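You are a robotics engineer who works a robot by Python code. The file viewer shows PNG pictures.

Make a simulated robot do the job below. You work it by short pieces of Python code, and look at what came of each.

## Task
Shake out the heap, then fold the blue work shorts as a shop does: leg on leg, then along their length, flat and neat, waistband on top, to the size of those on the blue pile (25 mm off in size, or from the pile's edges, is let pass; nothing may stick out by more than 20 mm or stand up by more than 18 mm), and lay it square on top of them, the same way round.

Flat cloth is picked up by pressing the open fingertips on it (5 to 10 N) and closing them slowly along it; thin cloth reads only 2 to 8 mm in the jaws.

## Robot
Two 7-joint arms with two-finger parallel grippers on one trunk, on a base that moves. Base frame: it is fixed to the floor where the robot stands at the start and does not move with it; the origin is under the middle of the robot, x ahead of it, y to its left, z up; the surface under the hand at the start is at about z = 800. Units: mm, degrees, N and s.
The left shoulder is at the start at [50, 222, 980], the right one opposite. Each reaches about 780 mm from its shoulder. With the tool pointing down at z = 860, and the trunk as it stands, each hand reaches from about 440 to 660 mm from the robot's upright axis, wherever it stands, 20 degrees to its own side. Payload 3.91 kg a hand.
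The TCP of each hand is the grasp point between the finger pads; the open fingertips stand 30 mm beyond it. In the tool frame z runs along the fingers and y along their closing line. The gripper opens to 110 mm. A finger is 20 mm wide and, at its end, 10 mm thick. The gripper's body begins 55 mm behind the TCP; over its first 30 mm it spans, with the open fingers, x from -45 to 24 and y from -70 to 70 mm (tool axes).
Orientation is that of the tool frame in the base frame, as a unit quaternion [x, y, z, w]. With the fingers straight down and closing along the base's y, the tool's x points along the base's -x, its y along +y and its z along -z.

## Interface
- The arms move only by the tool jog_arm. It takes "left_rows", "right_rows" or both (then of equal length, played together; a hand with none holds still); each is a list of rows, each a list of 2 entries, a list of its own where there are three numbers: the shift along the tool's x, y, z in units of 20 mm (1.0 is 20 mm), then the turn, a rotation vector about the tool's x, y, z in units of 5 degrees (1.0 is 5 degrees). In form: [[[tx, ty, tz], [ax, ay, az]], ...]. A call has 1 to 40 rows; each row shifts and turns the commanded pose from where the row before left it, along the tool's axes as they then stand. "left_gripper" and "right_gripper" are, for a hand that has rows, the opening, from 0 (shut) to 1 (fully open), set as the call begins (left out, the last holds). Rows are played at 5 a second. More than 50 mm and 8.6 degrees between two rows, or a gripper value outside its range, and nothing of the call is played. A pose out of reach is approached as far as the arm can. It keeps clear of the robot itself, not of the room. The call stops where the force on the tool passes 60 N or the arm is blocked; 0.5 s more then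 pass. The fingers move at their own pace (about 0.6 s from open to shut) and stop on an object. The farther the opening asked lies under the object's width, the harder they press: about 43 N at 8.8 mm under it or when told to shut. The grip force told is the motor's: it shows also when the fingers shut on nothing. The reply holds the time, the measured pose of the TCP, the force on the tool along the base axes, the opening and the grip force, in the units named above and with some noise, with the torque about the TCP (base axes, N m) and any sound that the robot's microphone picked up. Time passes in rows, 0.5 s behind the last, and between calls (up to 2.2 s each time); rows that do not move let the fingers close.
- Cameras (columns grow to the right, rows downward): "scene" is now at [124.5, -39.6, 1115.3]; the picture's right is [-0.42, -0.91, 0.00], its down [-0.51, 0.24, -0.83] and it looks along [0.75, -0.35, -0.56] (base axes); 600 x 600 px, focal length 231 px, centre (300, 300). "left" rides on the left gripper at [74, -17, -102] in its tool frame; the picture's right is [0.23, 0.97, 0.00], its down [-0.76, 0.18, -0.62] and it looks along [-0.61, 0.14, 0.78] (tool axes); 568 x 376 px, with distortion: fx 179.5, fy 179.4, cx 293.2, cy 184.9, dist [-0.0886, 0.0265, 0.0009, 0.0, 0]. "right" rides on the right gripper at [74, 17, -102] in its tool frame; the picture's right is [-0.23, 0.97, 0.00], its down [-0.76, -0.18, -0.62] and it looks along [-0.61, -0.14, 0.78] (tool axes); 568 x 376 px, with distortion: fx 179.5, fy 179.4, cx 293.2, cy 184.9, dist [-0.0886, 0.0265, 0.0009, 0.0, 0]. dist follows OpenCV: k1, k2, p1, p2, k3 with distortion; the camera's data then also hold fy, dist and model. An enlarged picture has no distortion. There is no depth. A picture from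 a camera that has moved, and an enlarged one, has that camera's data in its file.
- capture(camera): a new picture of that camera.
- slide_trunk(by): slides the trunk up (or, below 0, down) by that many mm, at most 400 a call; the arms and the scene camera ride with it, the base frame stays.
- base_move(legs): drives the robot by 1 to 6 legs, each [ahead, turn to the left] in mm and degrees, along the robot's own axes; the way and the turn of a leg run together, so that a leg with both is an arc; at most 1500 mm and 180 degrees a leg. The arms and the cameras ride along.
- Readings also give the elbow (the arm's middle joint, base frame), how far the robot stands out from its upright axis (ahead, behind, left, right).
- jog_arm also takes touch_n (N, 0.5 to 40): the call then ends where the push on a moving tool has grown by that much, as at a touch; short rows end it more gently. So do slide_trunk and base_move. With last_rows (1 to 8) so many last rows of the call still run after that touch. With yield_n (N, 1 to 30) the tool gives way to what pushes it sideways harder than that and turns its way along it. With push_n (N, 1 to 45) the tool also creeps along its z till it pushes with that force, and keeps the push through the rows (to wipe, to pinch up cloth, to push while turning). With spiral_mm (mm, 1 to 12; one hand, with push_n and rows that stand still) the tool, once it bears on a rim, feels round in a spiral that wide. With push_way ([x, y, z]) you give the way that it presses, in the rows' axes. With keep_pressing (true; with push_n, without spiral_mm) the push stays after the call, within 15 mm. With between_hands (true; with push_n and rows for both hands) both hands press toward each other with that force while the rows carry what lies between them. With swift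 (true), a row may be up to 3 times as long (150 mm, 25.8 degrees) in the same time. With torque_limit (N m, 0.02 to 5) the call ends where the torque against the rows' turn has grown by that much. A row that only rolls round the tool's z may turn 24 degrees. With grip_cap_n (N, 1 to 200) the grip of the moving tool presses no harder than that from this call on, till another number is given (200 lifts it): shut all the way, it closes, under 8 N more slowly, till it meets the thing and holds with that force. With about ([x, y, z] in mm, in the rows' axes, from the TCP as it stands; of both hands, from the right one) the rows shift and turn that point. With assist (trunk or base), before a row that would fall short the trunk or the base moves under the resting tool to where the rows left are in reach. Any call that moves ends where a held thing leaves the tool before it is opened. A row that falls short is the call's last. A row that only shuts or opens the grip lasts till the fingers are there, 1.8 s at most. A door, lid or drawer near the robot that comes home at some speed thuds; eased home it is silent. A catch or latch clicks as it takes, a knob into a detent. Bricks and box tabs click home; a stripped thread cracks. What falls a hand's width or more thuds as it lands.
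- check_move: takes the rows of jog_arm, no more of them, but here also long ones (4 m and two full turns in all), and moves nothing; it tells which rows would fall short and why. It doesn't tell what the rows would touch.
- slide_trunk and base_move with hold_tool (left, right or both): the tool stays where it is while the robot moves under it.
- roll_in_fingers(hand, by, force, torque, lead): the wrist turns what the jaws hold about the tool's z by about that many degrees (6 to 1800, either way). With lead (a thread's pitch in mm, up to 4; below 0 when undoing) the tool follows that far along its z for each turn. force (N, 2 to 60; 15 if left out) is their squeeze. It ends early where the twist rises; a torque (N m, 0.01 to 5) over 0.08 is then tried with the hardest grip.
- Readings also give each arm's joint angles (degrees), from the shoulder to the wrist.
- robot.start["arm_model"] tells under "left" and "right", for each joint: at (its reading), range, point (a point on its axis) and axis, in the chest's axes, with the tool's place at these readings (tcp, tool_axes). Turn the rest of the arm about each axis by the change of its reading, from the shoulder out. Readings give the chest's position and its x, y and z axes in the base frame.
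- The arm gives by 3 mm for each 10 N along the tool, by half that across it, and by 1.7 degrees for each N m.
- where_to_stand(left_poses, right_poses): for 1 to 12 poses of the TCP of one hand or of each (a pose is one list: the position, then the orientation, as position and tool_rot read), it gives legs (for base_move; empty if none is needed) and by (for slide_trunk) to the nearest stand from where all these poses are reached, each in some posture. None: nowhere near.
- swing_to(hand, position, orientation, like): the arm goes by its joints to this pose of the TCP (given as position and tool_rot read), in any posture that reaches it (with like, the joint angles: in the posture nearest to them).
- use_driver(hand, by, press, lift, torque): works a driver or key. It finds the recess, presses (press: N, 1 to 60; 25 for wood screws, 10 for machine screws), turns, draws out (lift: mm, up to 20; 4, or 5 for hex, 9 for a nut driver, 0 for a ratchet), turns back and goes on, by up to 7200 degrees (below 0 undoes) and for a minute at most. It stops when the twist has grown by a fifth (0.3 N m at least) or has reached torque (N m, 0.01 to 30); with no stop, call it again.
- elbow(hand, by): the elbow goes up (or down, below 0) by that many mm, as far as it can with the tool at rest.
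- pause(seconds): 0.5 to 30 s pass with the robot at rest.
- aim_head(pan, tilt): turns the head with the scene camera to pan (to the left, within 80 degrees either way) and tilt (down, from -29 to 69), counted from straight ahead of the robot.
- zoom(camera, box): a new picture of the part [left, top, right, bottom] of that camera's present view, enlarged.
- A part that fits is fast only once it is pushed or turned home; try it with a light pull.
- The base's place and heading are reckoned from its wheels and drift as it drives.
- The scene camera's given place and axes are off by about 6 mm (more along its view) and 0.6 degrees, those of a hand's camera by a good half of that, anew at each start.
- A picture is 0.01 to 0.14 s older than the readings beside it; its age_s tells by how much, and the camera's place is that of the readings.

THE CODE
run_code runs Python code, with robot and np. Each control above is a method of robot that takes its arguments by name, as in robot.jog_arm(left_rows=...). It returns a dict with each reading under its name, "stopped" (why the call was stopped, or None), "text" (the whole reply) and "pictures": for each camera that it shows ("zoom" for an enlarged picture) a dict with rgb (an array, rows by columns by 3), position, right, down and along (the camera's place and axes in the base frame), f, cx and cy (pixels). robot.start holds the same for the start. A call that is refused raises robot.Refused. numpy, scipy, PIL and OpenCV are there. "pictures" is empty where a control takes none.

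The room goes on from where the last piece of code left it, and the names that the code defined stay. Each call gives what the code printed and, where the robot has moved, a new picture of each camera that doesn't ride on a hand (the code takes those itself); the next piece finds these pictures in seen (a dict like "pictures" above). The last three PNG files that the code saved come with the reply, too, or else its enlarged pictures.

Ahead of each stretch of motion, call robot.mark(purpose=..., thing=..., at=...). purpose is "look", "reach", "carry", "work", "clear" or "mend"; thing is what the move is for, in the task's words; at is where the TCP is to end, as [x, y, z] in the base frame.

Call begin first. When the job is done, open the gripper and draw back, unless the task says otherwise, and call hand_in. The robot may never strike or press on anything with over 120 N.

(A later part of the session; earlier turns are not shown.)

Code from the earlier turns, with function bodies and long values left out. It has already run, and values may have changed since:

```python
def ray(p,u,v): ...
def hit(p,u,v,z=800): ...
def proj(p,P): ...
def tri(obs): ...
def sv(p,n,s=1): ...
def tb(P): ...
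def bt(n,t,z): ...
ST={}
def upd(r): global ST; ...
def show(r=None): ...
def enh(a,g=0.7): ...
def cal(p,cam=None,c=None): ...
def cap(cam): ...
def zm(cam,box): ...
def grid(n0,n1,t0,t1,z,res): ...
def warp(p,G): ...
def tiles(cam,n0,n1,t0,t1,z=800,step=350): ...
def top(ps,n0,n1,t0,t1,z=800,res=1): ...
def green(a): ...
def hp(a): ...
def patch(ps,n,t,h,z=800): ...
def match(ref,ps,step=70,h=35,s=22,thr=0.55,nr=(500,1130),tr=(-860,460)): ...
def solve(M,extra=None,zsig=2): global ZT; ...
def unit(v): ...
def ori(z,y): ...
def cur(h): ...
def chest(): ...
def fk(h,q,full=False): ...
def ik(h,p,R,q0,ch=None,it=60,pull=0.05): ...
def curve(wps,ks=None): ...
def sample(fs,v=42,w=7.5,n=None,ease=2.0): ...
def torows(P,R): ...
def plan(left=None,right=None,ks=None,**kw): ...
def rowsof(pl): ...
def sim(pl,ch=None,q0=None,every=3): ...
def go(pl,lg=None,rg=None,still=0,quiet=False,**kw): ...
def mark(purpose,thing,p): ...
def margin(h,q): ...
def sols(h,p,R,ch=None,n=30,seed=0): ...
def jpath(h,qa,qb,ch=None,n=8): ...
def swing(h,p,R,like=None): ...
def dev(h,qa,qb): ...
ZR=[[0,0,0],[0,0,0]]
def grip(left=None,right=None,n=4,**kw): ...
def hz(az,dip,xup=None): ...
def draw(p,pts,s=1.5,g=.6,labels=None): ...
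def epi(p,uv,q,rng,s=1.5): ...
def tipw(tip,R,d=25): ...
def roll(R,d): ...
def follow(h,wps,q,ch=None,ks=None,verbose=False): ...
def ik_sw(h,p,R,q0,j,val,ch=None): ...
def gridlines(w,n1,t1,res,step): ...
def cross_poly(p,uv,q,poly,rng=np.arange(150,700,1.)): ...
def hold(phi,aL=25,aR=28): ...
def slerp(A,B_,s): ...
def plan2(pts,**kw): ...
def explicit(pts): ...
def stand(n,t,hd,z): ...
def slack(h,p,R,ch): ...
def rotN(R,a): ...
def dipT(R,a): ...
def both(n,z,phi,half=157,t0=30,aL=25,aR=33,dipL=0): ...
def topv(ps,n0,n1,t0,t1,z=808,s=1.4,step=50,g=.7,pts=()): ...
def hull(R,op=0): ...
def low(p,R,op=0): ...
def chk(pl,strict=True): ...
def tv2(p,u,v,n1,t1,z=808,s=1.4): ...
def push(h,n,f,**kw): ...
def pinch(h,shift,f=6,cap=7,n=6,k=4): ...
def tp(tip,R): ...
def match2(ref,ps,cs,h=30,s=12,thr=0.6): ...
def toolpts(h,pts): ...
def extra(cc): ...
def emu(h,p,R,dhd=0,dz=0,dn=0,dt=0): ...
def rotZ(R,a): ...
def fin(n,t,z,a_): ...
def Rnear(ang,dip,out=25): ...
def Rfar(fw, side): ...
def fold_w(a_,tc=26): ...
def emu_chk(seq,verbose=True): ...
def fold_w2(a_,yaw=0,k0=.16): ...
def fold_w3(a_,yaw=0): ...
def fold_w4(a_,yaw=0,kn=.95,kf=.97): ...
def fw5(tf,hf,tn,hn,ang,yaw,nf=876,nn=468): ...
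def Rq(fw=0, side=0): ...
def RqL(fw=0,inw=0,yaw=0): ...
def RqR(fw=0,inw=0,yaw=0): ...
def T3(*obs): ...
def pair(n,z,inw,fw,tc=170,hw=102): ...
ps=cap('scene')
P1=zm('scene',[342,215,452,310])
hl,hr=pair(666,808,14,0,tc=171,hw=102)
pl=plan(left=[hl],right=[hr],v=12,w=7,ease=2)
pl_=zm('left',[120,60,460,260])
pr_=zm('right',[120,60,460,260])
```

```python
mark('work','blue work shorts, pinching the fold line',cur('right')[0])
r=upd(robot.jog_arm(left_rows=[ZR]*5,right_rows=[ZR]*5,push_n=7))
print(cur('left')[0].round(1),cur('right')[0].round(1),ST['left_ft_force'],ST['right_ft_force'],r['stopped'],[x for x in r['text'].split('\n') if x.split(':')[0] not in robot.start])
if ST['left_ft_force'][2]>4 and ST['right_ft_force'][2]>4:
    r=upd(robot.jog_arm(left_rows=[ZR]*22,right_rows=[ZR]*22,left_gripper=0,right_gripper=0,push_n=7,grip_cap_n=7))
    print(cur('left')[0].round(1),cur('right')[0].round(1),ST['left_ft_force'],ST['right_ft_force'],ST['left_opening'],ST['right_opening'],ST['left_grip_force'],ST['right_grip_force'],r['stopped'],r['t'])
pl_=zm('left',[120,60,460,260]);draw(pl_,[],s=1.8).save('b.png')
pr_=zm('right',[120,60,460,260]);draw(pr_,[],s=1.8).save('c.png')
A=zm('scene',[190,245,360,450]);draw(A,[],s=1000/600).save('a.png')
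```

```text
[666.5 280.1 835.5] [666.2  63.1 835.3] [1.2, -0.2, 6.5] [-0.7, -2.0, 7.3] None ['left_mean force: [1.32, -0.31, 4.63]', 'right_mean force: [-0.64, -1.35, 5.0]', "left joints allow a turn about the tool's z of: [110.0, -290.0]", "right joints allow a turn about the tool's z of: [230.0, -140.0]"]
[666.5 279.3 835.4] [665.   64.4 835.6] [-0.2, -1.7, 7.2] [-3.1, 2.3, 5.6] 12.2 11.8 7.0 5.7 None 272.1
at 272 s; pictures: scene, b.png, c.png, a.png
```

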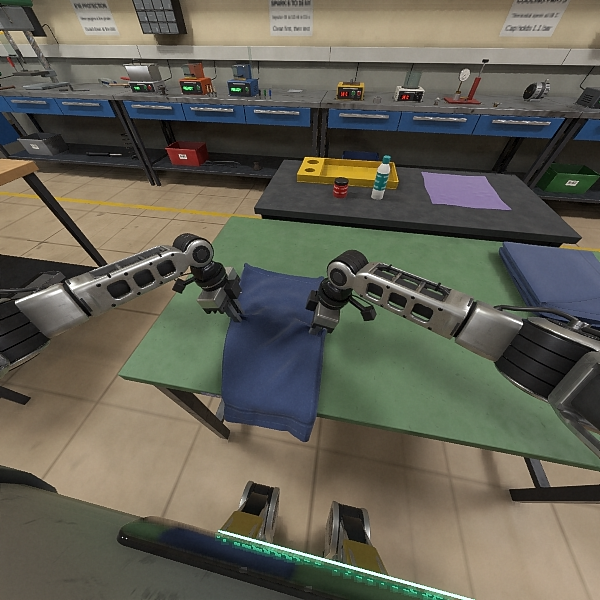

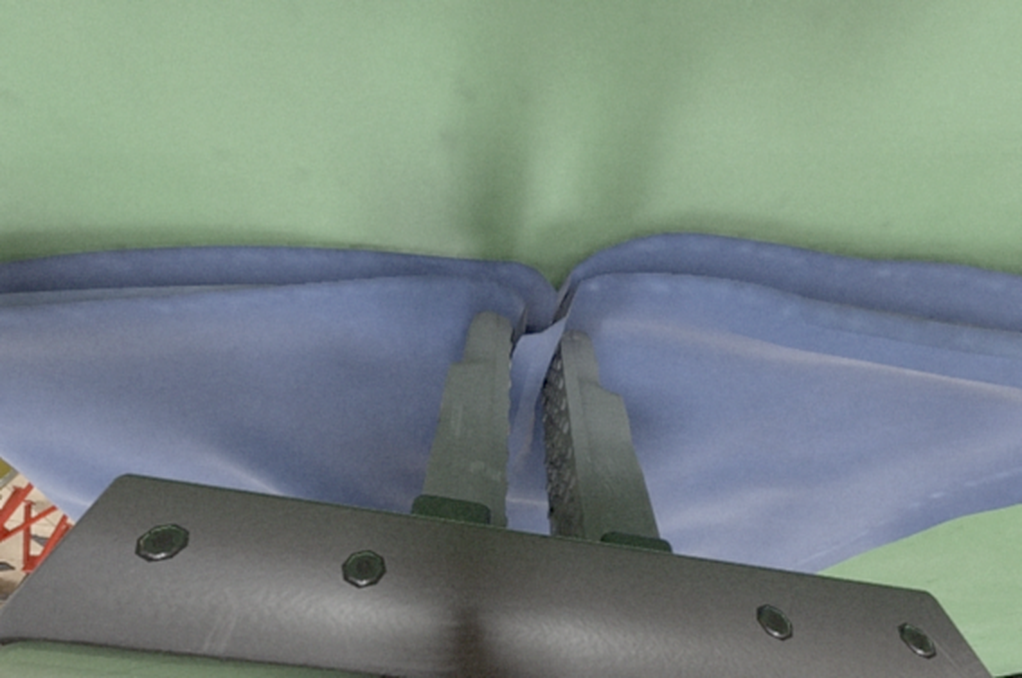

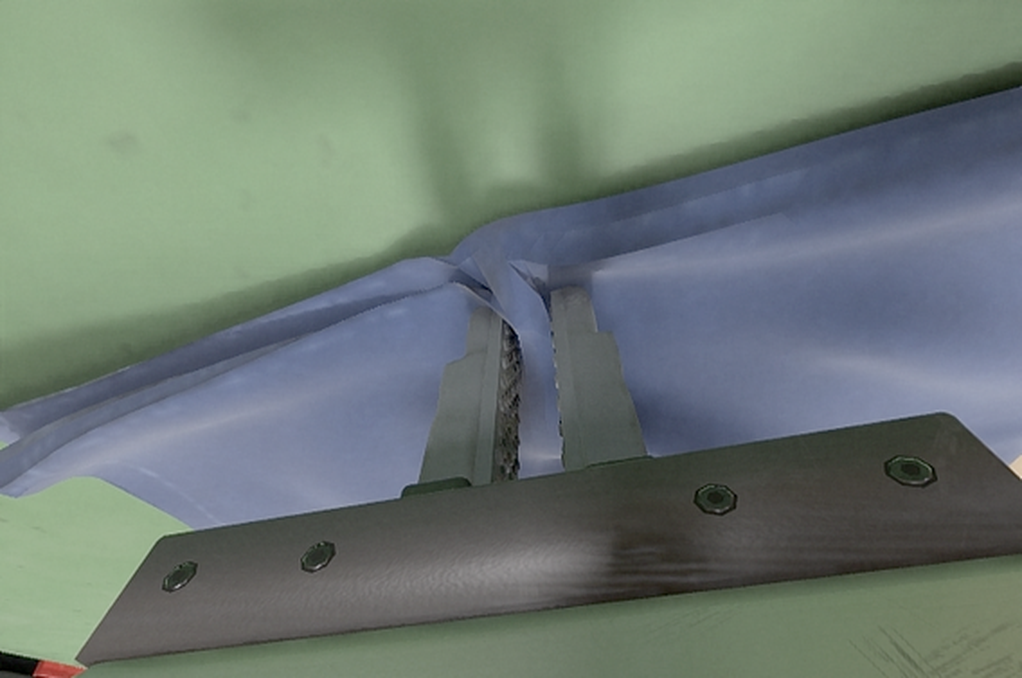

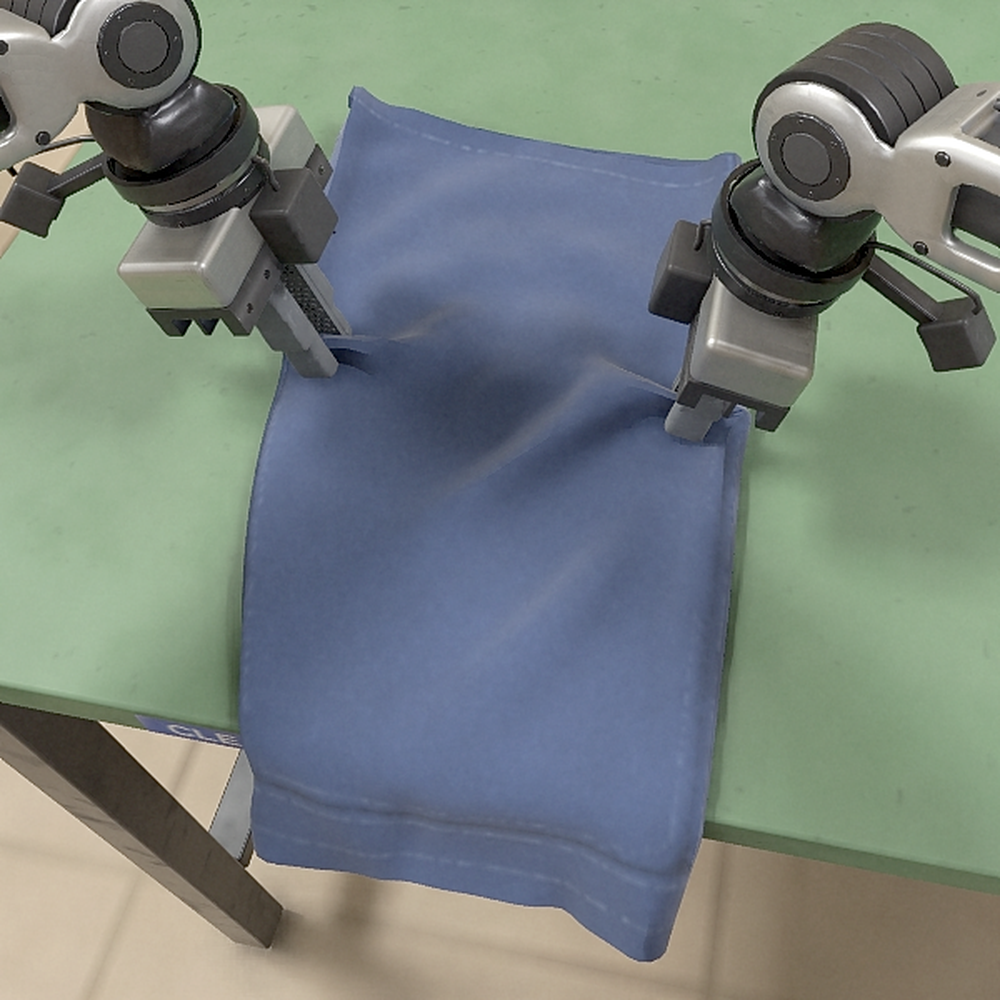

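```python
r=grip(left=0,right=0,n=3,grip_cap_n=200)
hl,hr=pair(666,868,14,0,tc=171,hw=103)
pl=plan(left=[hl],right=[hr],v=16,w=7,ease=2);chk(pl)
mark('work','blue work shorts, lengthwise fold',hr[0])
r=go(pl)
pl_=zm('left',[100,40,480,280]);draw(pl_,[],s=1.8).save('b.png')
pr_=zm('right',[100,40,480,280]);draw(pr_,[],s=1.8).save('c.png')
A=zm('scene',[190,225,360,450]);draw(A,[],s=1000/600).save('a.png')
```

```text
left at [666.6 278.6 835.6] F [1.8, -1.4, 7.0] open 8.0 grip 24.0
right at [665.1  64.7 836.1] F [-2.8, 0.9, 7.5] open 4.8 grip 42.9
t 272.9 None ['left_mean force: [0.13, -1.43, 7.25]', 'right_mean force: [-2.9, 1.62, 6.95]']
6 rows: every row is in reach
left at [665.3 281.5 893.2] err [-0.7  0.2 -3.9] 0.4 F [0.6, -2.4, -0.5] open 7.7 grip 23.7 q [ 46.  49. -52.  92.  75. -85. -58.]
right at [667.   59.5 892.7] err [ 1.  -1.2 -4.4] 0.2 F [-0.7, 0.7, -2.9] open 3.5 grip 43.0 q [ 62.  12. -75.  79.  68. -80. -28.]
rows 6 t 275.2 stopped None ["left joints allow a turn about the tool's z of: [110.0, -250.0]", "right joints allow a turn about the tool's z of: [230.0, -140.0]"]
at 276 s; pictures: scene, b.png, c.png, a.png
```

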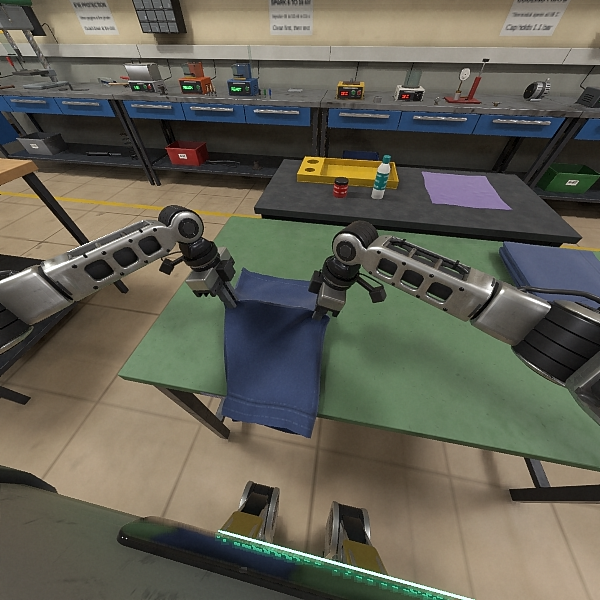

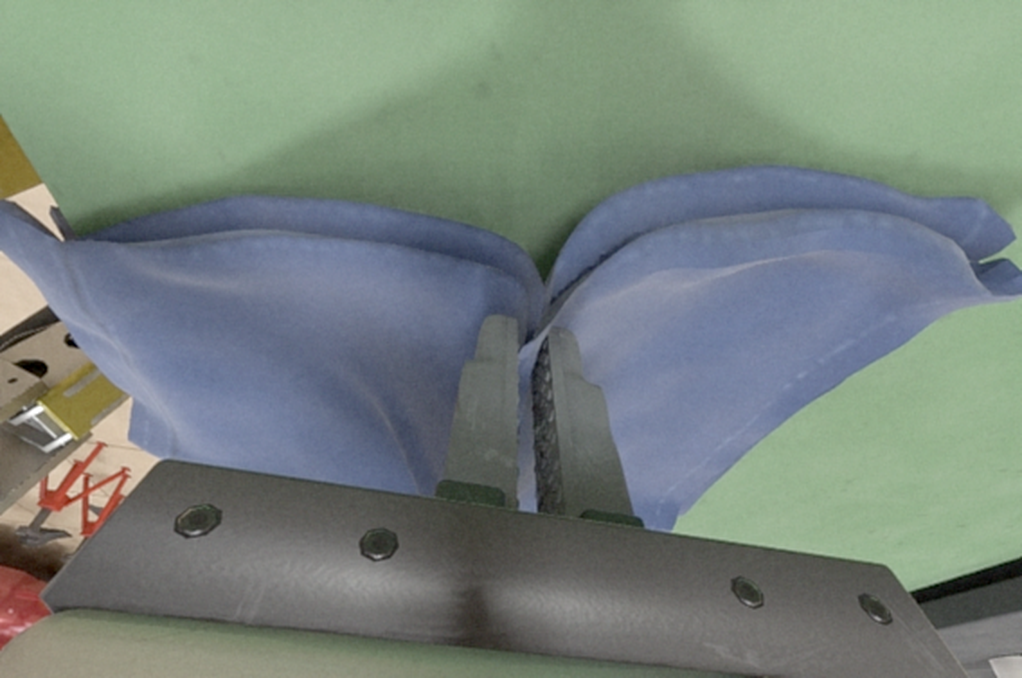

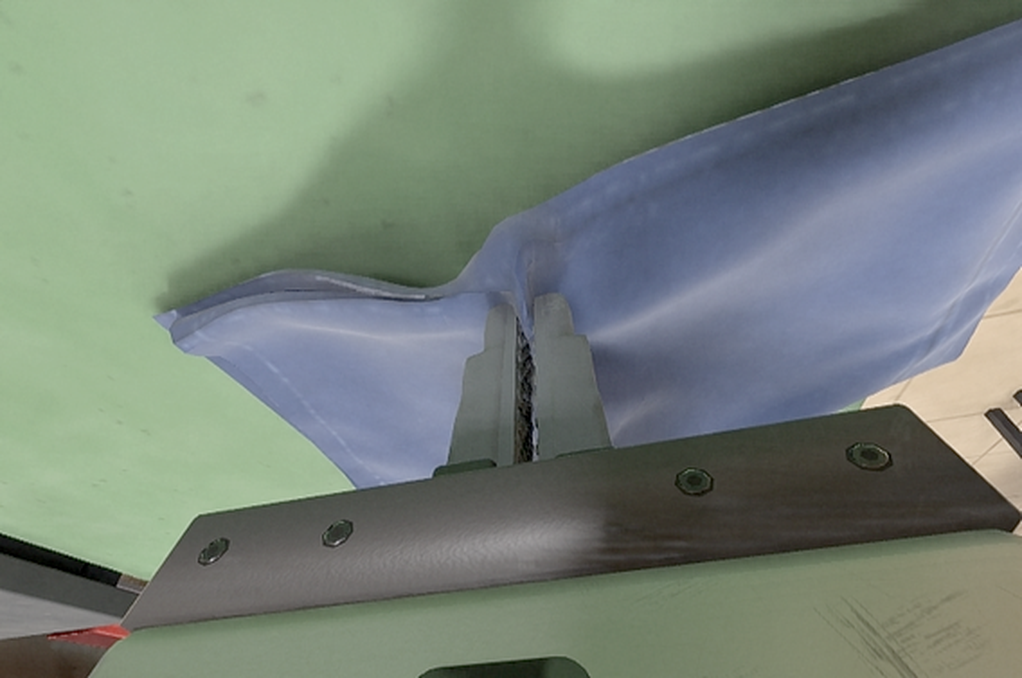

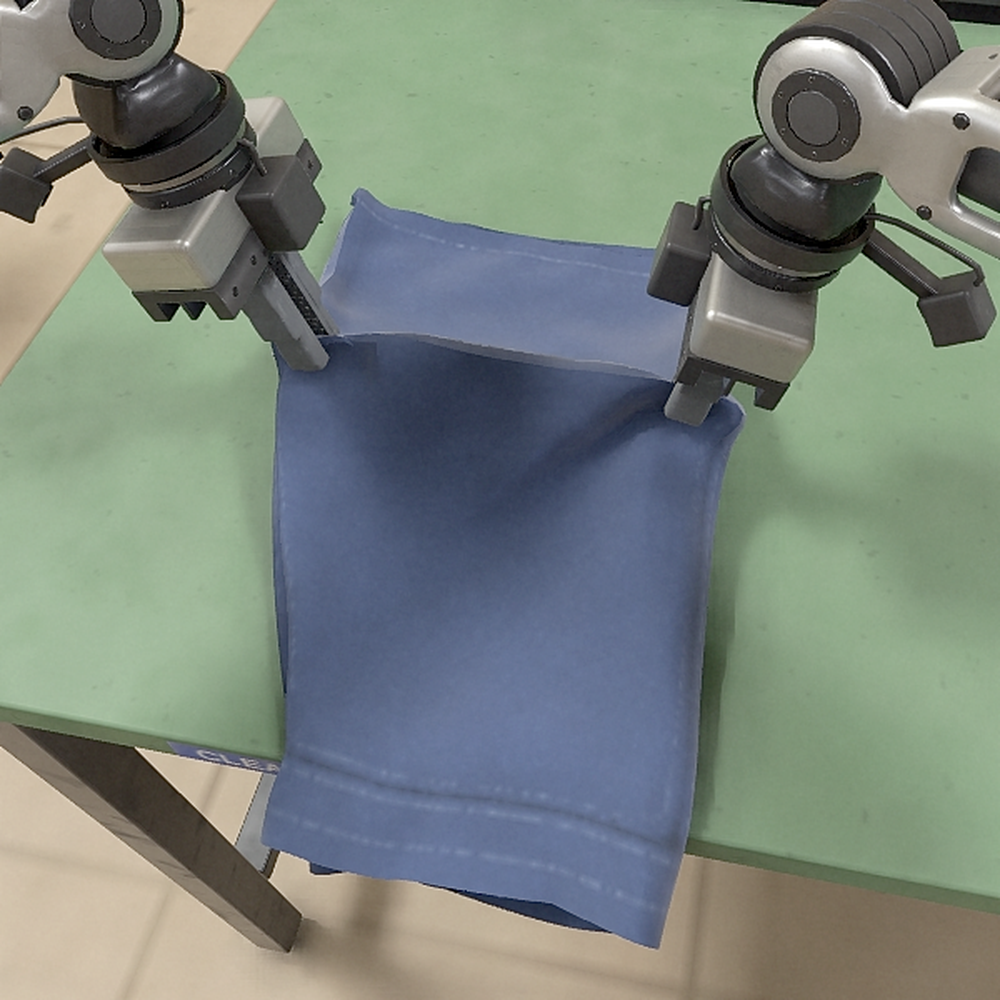

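```python
Wp=[pair(664,980,14,0,tc=171,hw=104),pair(660,1095,14,5,tc=168,hw=104),pair(655,1140,14,10,tc=110,hw=104),pair(650,1150,14,10,tc=32,hw=104)]
pl=plan(left=[w[0] for w in Wp],right=[w[1] for w in Wp],v=20,w=7,ease=3);chk(pl)
mark('work','blue work shorts, lengthwise fold',Wp[-1][1][0])
r=go(pl,lg=0,rg=0,still=2)
r=upd(robot.aim_head(pan=0,tilt=42))
pl_=cap('left');draw(pl_,[],s=1.8).save('b.png')
pr_=cap('right');draw(pr_,[],s=1.8).save('c.png')
A=zm('scene',[190,190,410,420]);draw(A,[],s=1000/600).save('a.png')
```

```text
23 rows: every row is in reach
left at [ 646.2  144.9 1178.7] err [1.3 1.6 0. ] 0.4 F [0.2, -1.9, 1.1] open 7.7 grip 23.1 q [  90.   37.  -60.  104.   94. -102.  -24.]
right at [ 643.6  -76.9 1178.6] err [-1.4  2.3 -0.1] 0.7 F [-0.1, -1.3, -3.0] open 3.5 grip 42.7 q [  90.   36.  -61.  104.   93. -102.  -22.]
rows 25 t 280.9 stopped None ['left_mean force: [0.56, -1.84, 1.27]', 'right_mean force: [0.14, -0.96, -2.89]', "left joints allow a turn about the tool's z of: [140.0, -190.0]", "right joints allow a turn about the tool's z of: [190.0, -150.0]"]
at 283 s; pictures: scene, b.png, c.png, a.png
```

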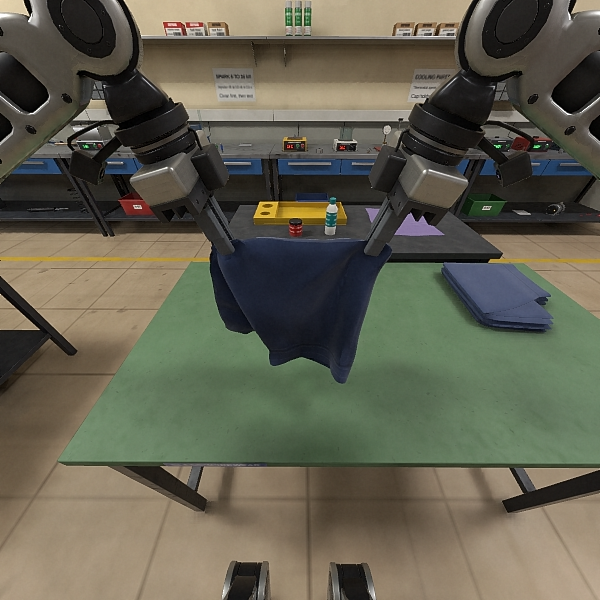

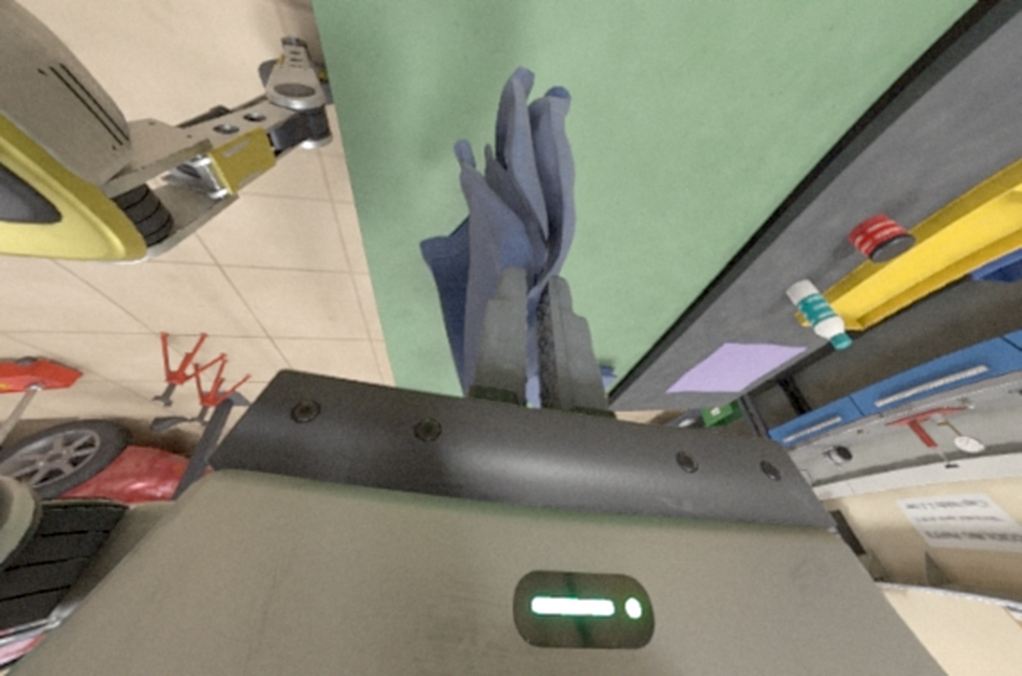

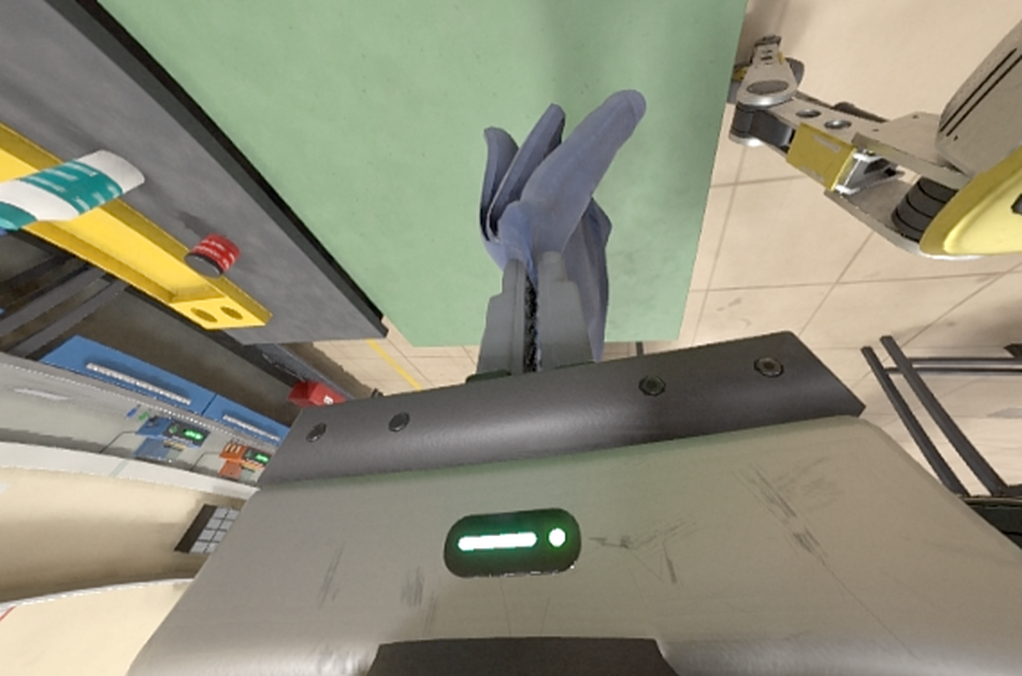

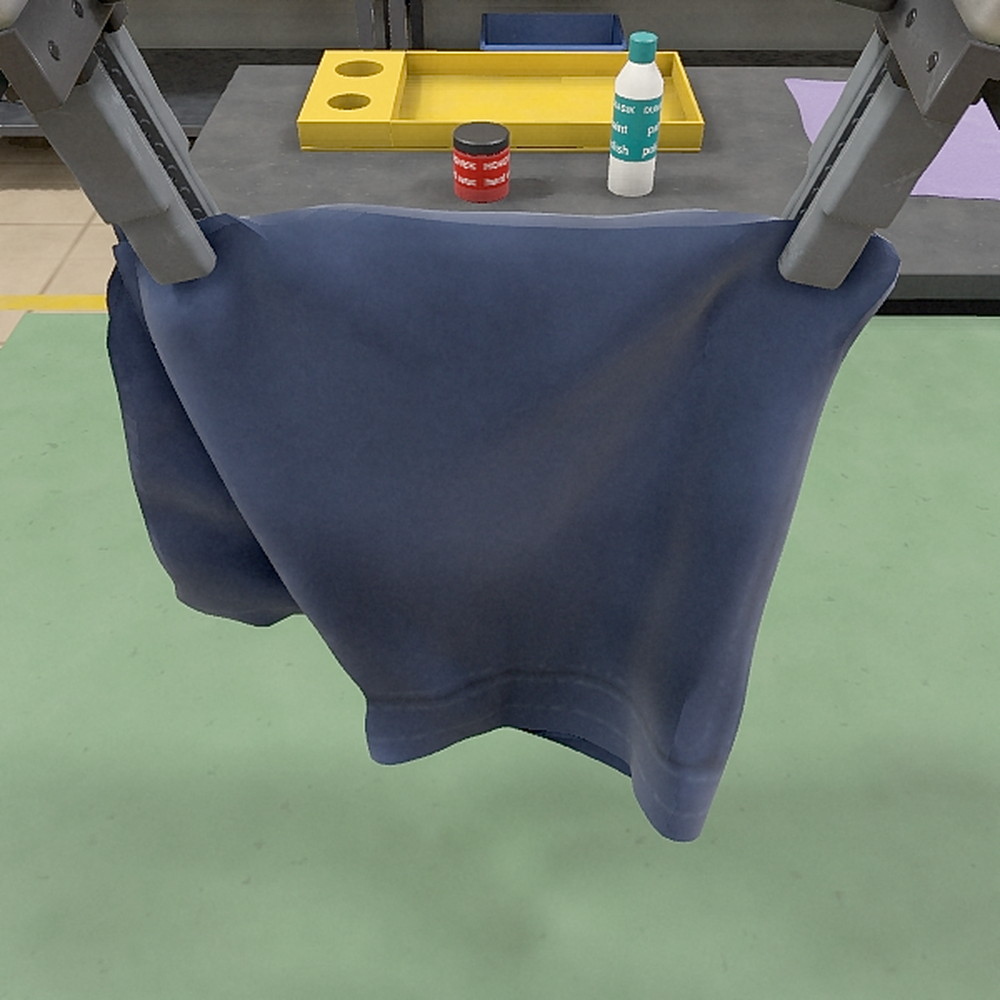

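```python
show()
r=upd(robot.aim_head(pan=-70,tilt=35))
ps=cap('scene')
pts=[(n,t,0) for n in(-300,0,300,600,900,1200) for t in(-600,-1000,-1300,-1600)]
draw(ps,pts,s=1.8,labels=[f'{p[0]},{p[1]}' for p in pts]).save('a.png')
topv([ps],-800,1800,-2600,0,z=0,s=.4,step=200).save('b.png')
```

```text
t 282.3 stopped None
left ntz [ 646.2  145.2 1178.7] rot [0.831, 0.535, -0.057, 0.14] F [1.0, -2.7, 1.4] open 7.7 grip 23.1 q [89.7, 37.2, -59.9, 104.1, 93.8, -101.9, -23.5] elb [ 505.  419. 1218.]
right ntz [ 643.6  -76.7 1178.7] rot [-0.55, 0.822, -0.011, 0.147] F [0.1, -0.9, -2.7] open 3.5 grip 43.3 q [90.6, 36.0, -60.9, 104.5, 93.4, -102.0, -22.1] elb [ 508. -352. 1221.]
base nt [210.  32.] -23.4 chest [203.0, -53.9, 1209.3] out [480.0, 290.0, 460.0, 450.0] head [0.1, 42.0]
at 285 s; pictures: scene, a.png, b.png
```

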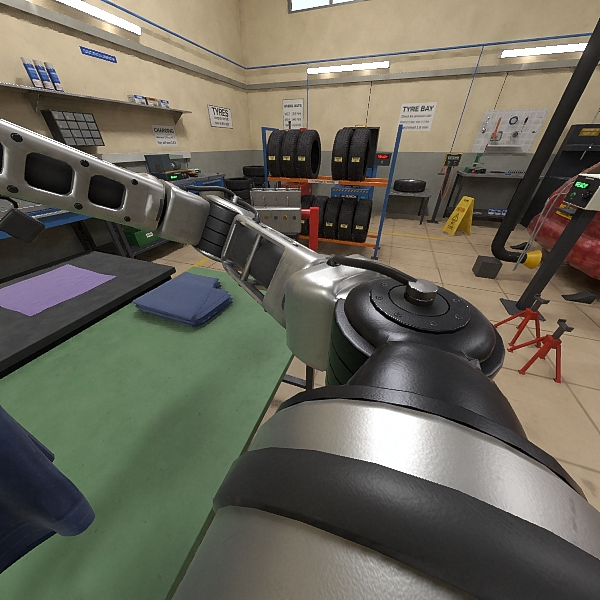

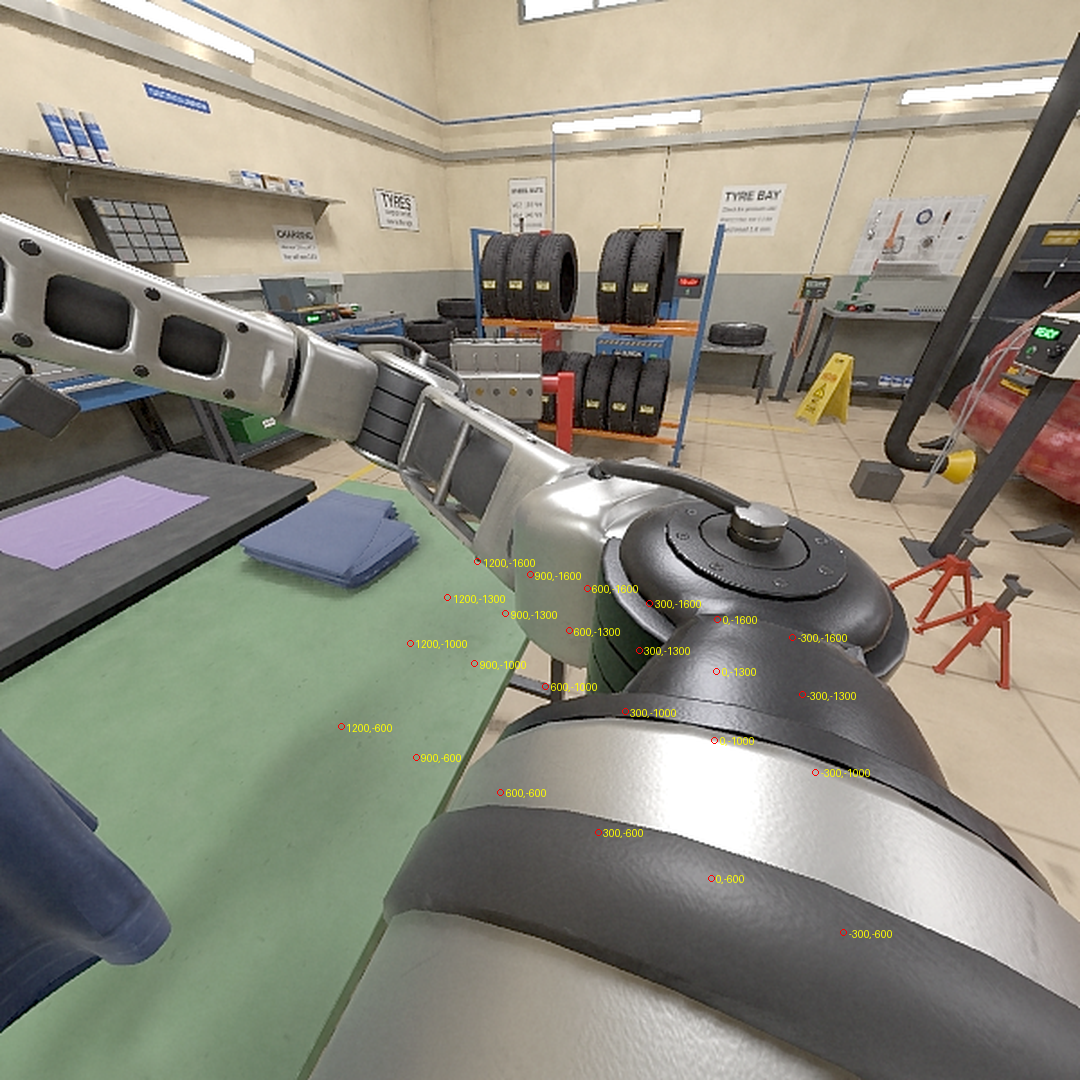

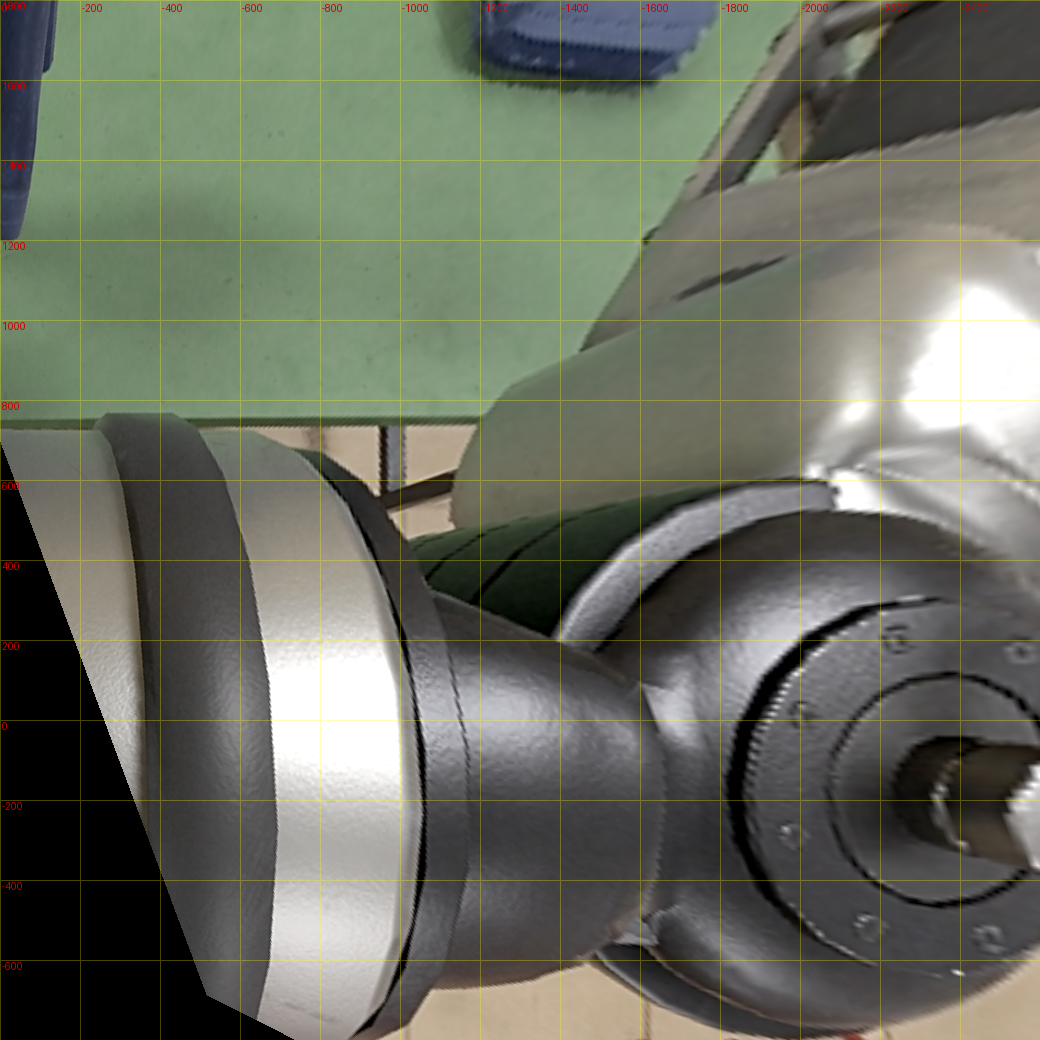

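```python
r=upd(robot.aim_head(pan=0,tilt=38))
mark('carry','blue work shorts',[870,-850,1179])
r=upd(robot.base_move(legs=[[-130,-90]]));show()
ps=cap('scene')
pts=[(n,t,0) for n in(-300,0,300,600,900,1200) for t in(-600,-1000,-1300,-1600)]
draw(ps,pts,s=1.8,labels=[f'{p[0]},{p[1]}' for p in pts]).save('a.png')
pl_=cap('left');draw(pl_,pts,s=1.8,labels=[f'{p[0]},{p[1]}' for p in pts]).save('b.png')
pr_=cap('right');draw(pr_,pts,s=1.8,labels=[f'{p[0]},{p[1]}' for p in pts]).save('c.png')
```

```text
t 290.8 stopped None
left ntz [ 240.1 -324.7 1178.9] rot [0.966, -0.207, -0.141, 0.06] F [0.0, 0.0, 0.9] open 7.0 grip 19.9 q [89.7, 37.3, -59.8, 104.2, 93.8, -101.9, -23.4] elb [ 514. -183. 1218.]
right ntz [  17.9 -322.9 1178.7] rot [0.19, 0.971, -0.111, 0.097] F [0.8, -0.9, -3.2] open 3.5 grip 42.7 q [90.5, 36.1, -60.9, 104.5, 93.4, -102.0, -22.2] elb [-259. -188. 1221.]
base nt [126. 115.] -113.3 chest [159.1, 54.4, 1209.3] out [480.0, 290.0, 460.0, 450.0] head [0.1, 38.0]
at 293 s; pictures: scene, a.png, b.png, c.png
```

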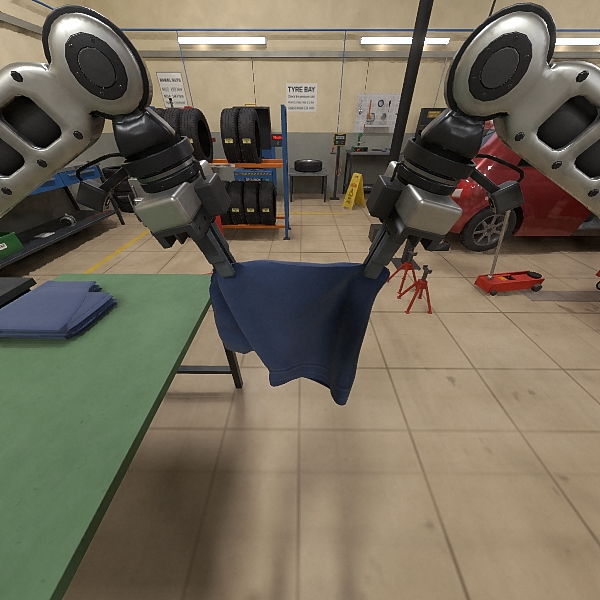

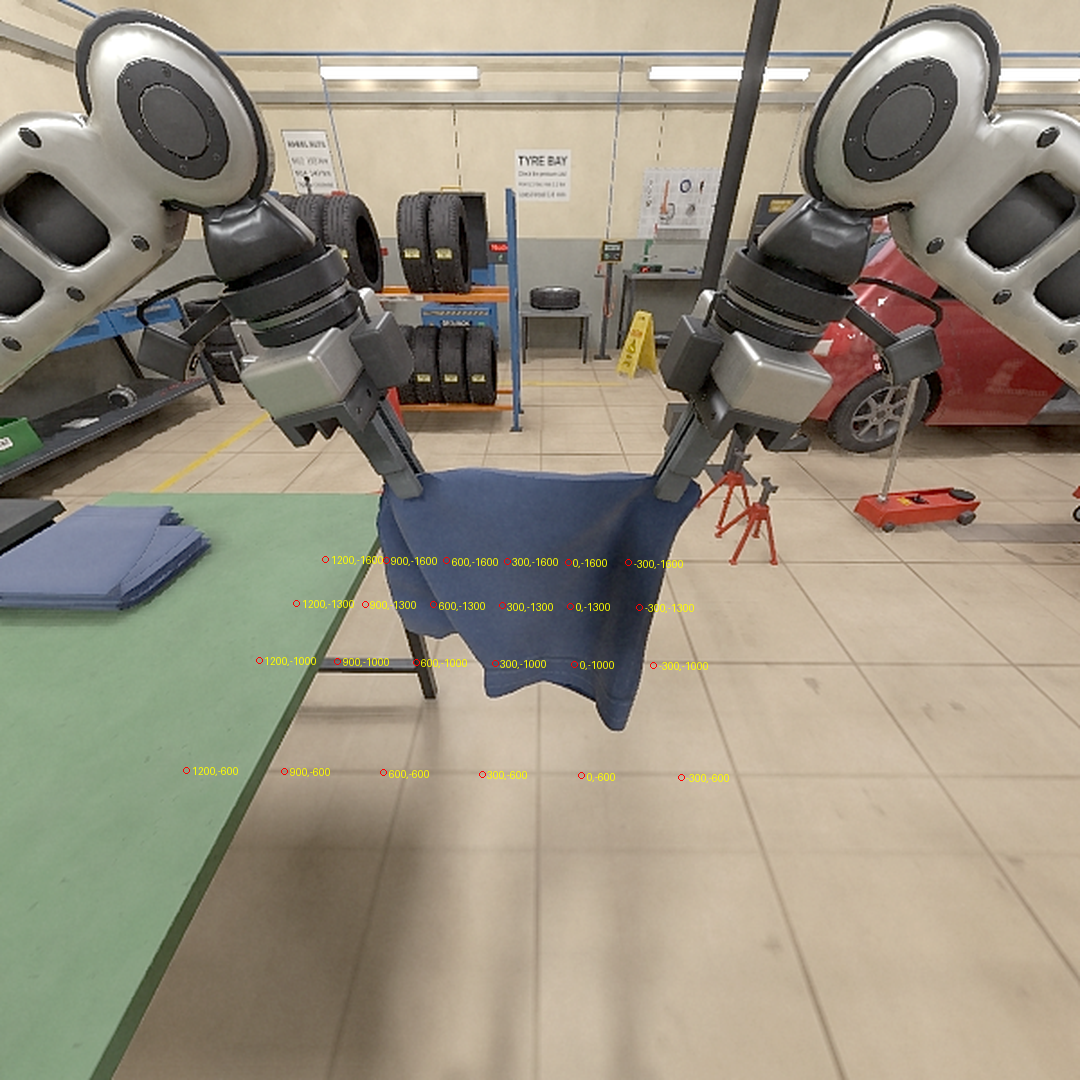

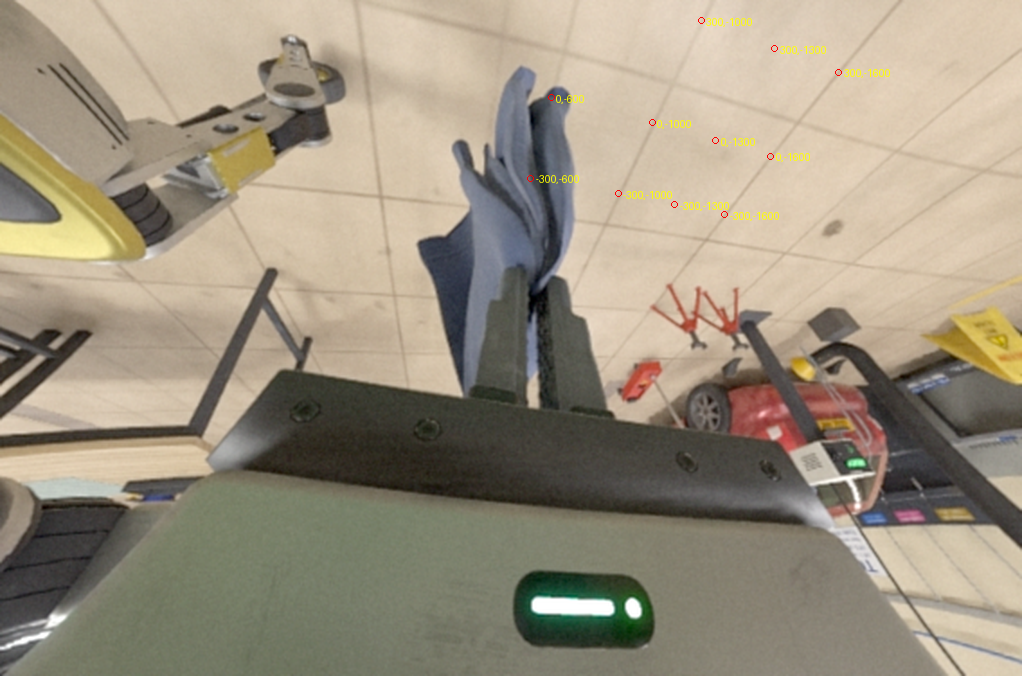

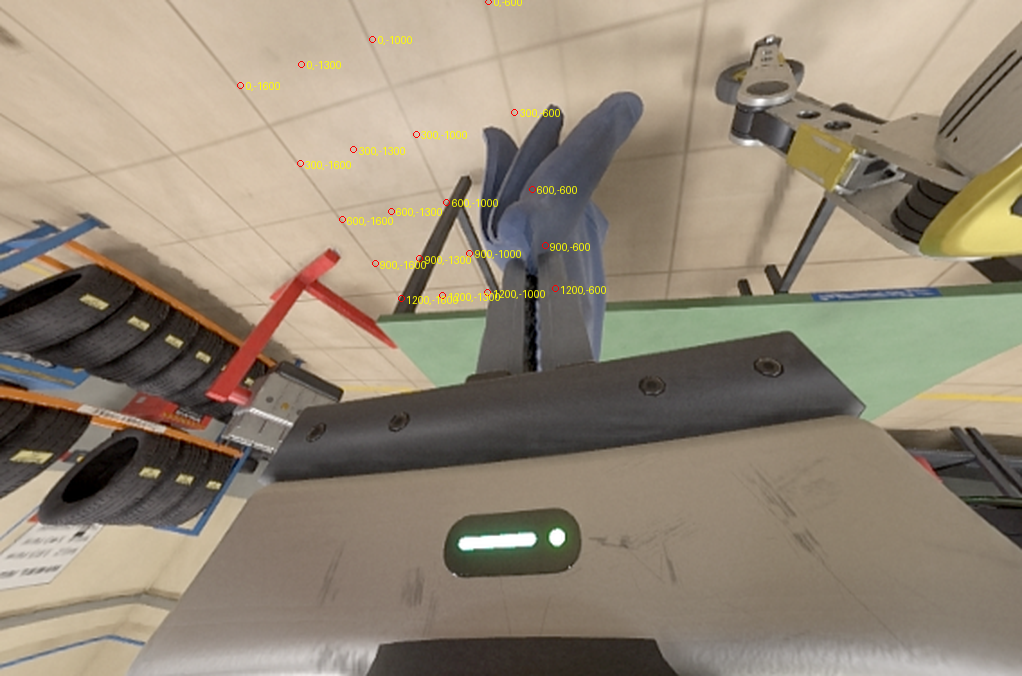

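```python
A=zm('scene',[195,240,405,420]);draw(A,[],s=1000/600).save('a.png')
Bq=zm('left',[215,25,345,175]);draw(Bq,[],s=1100/568).save('b.png')
C=zm('right',[245,35,375,165]);draw(C,[],s=1100/568).save('c.png')
```

```text
at 293 s; pictures: a.png, b.png, c.png
```

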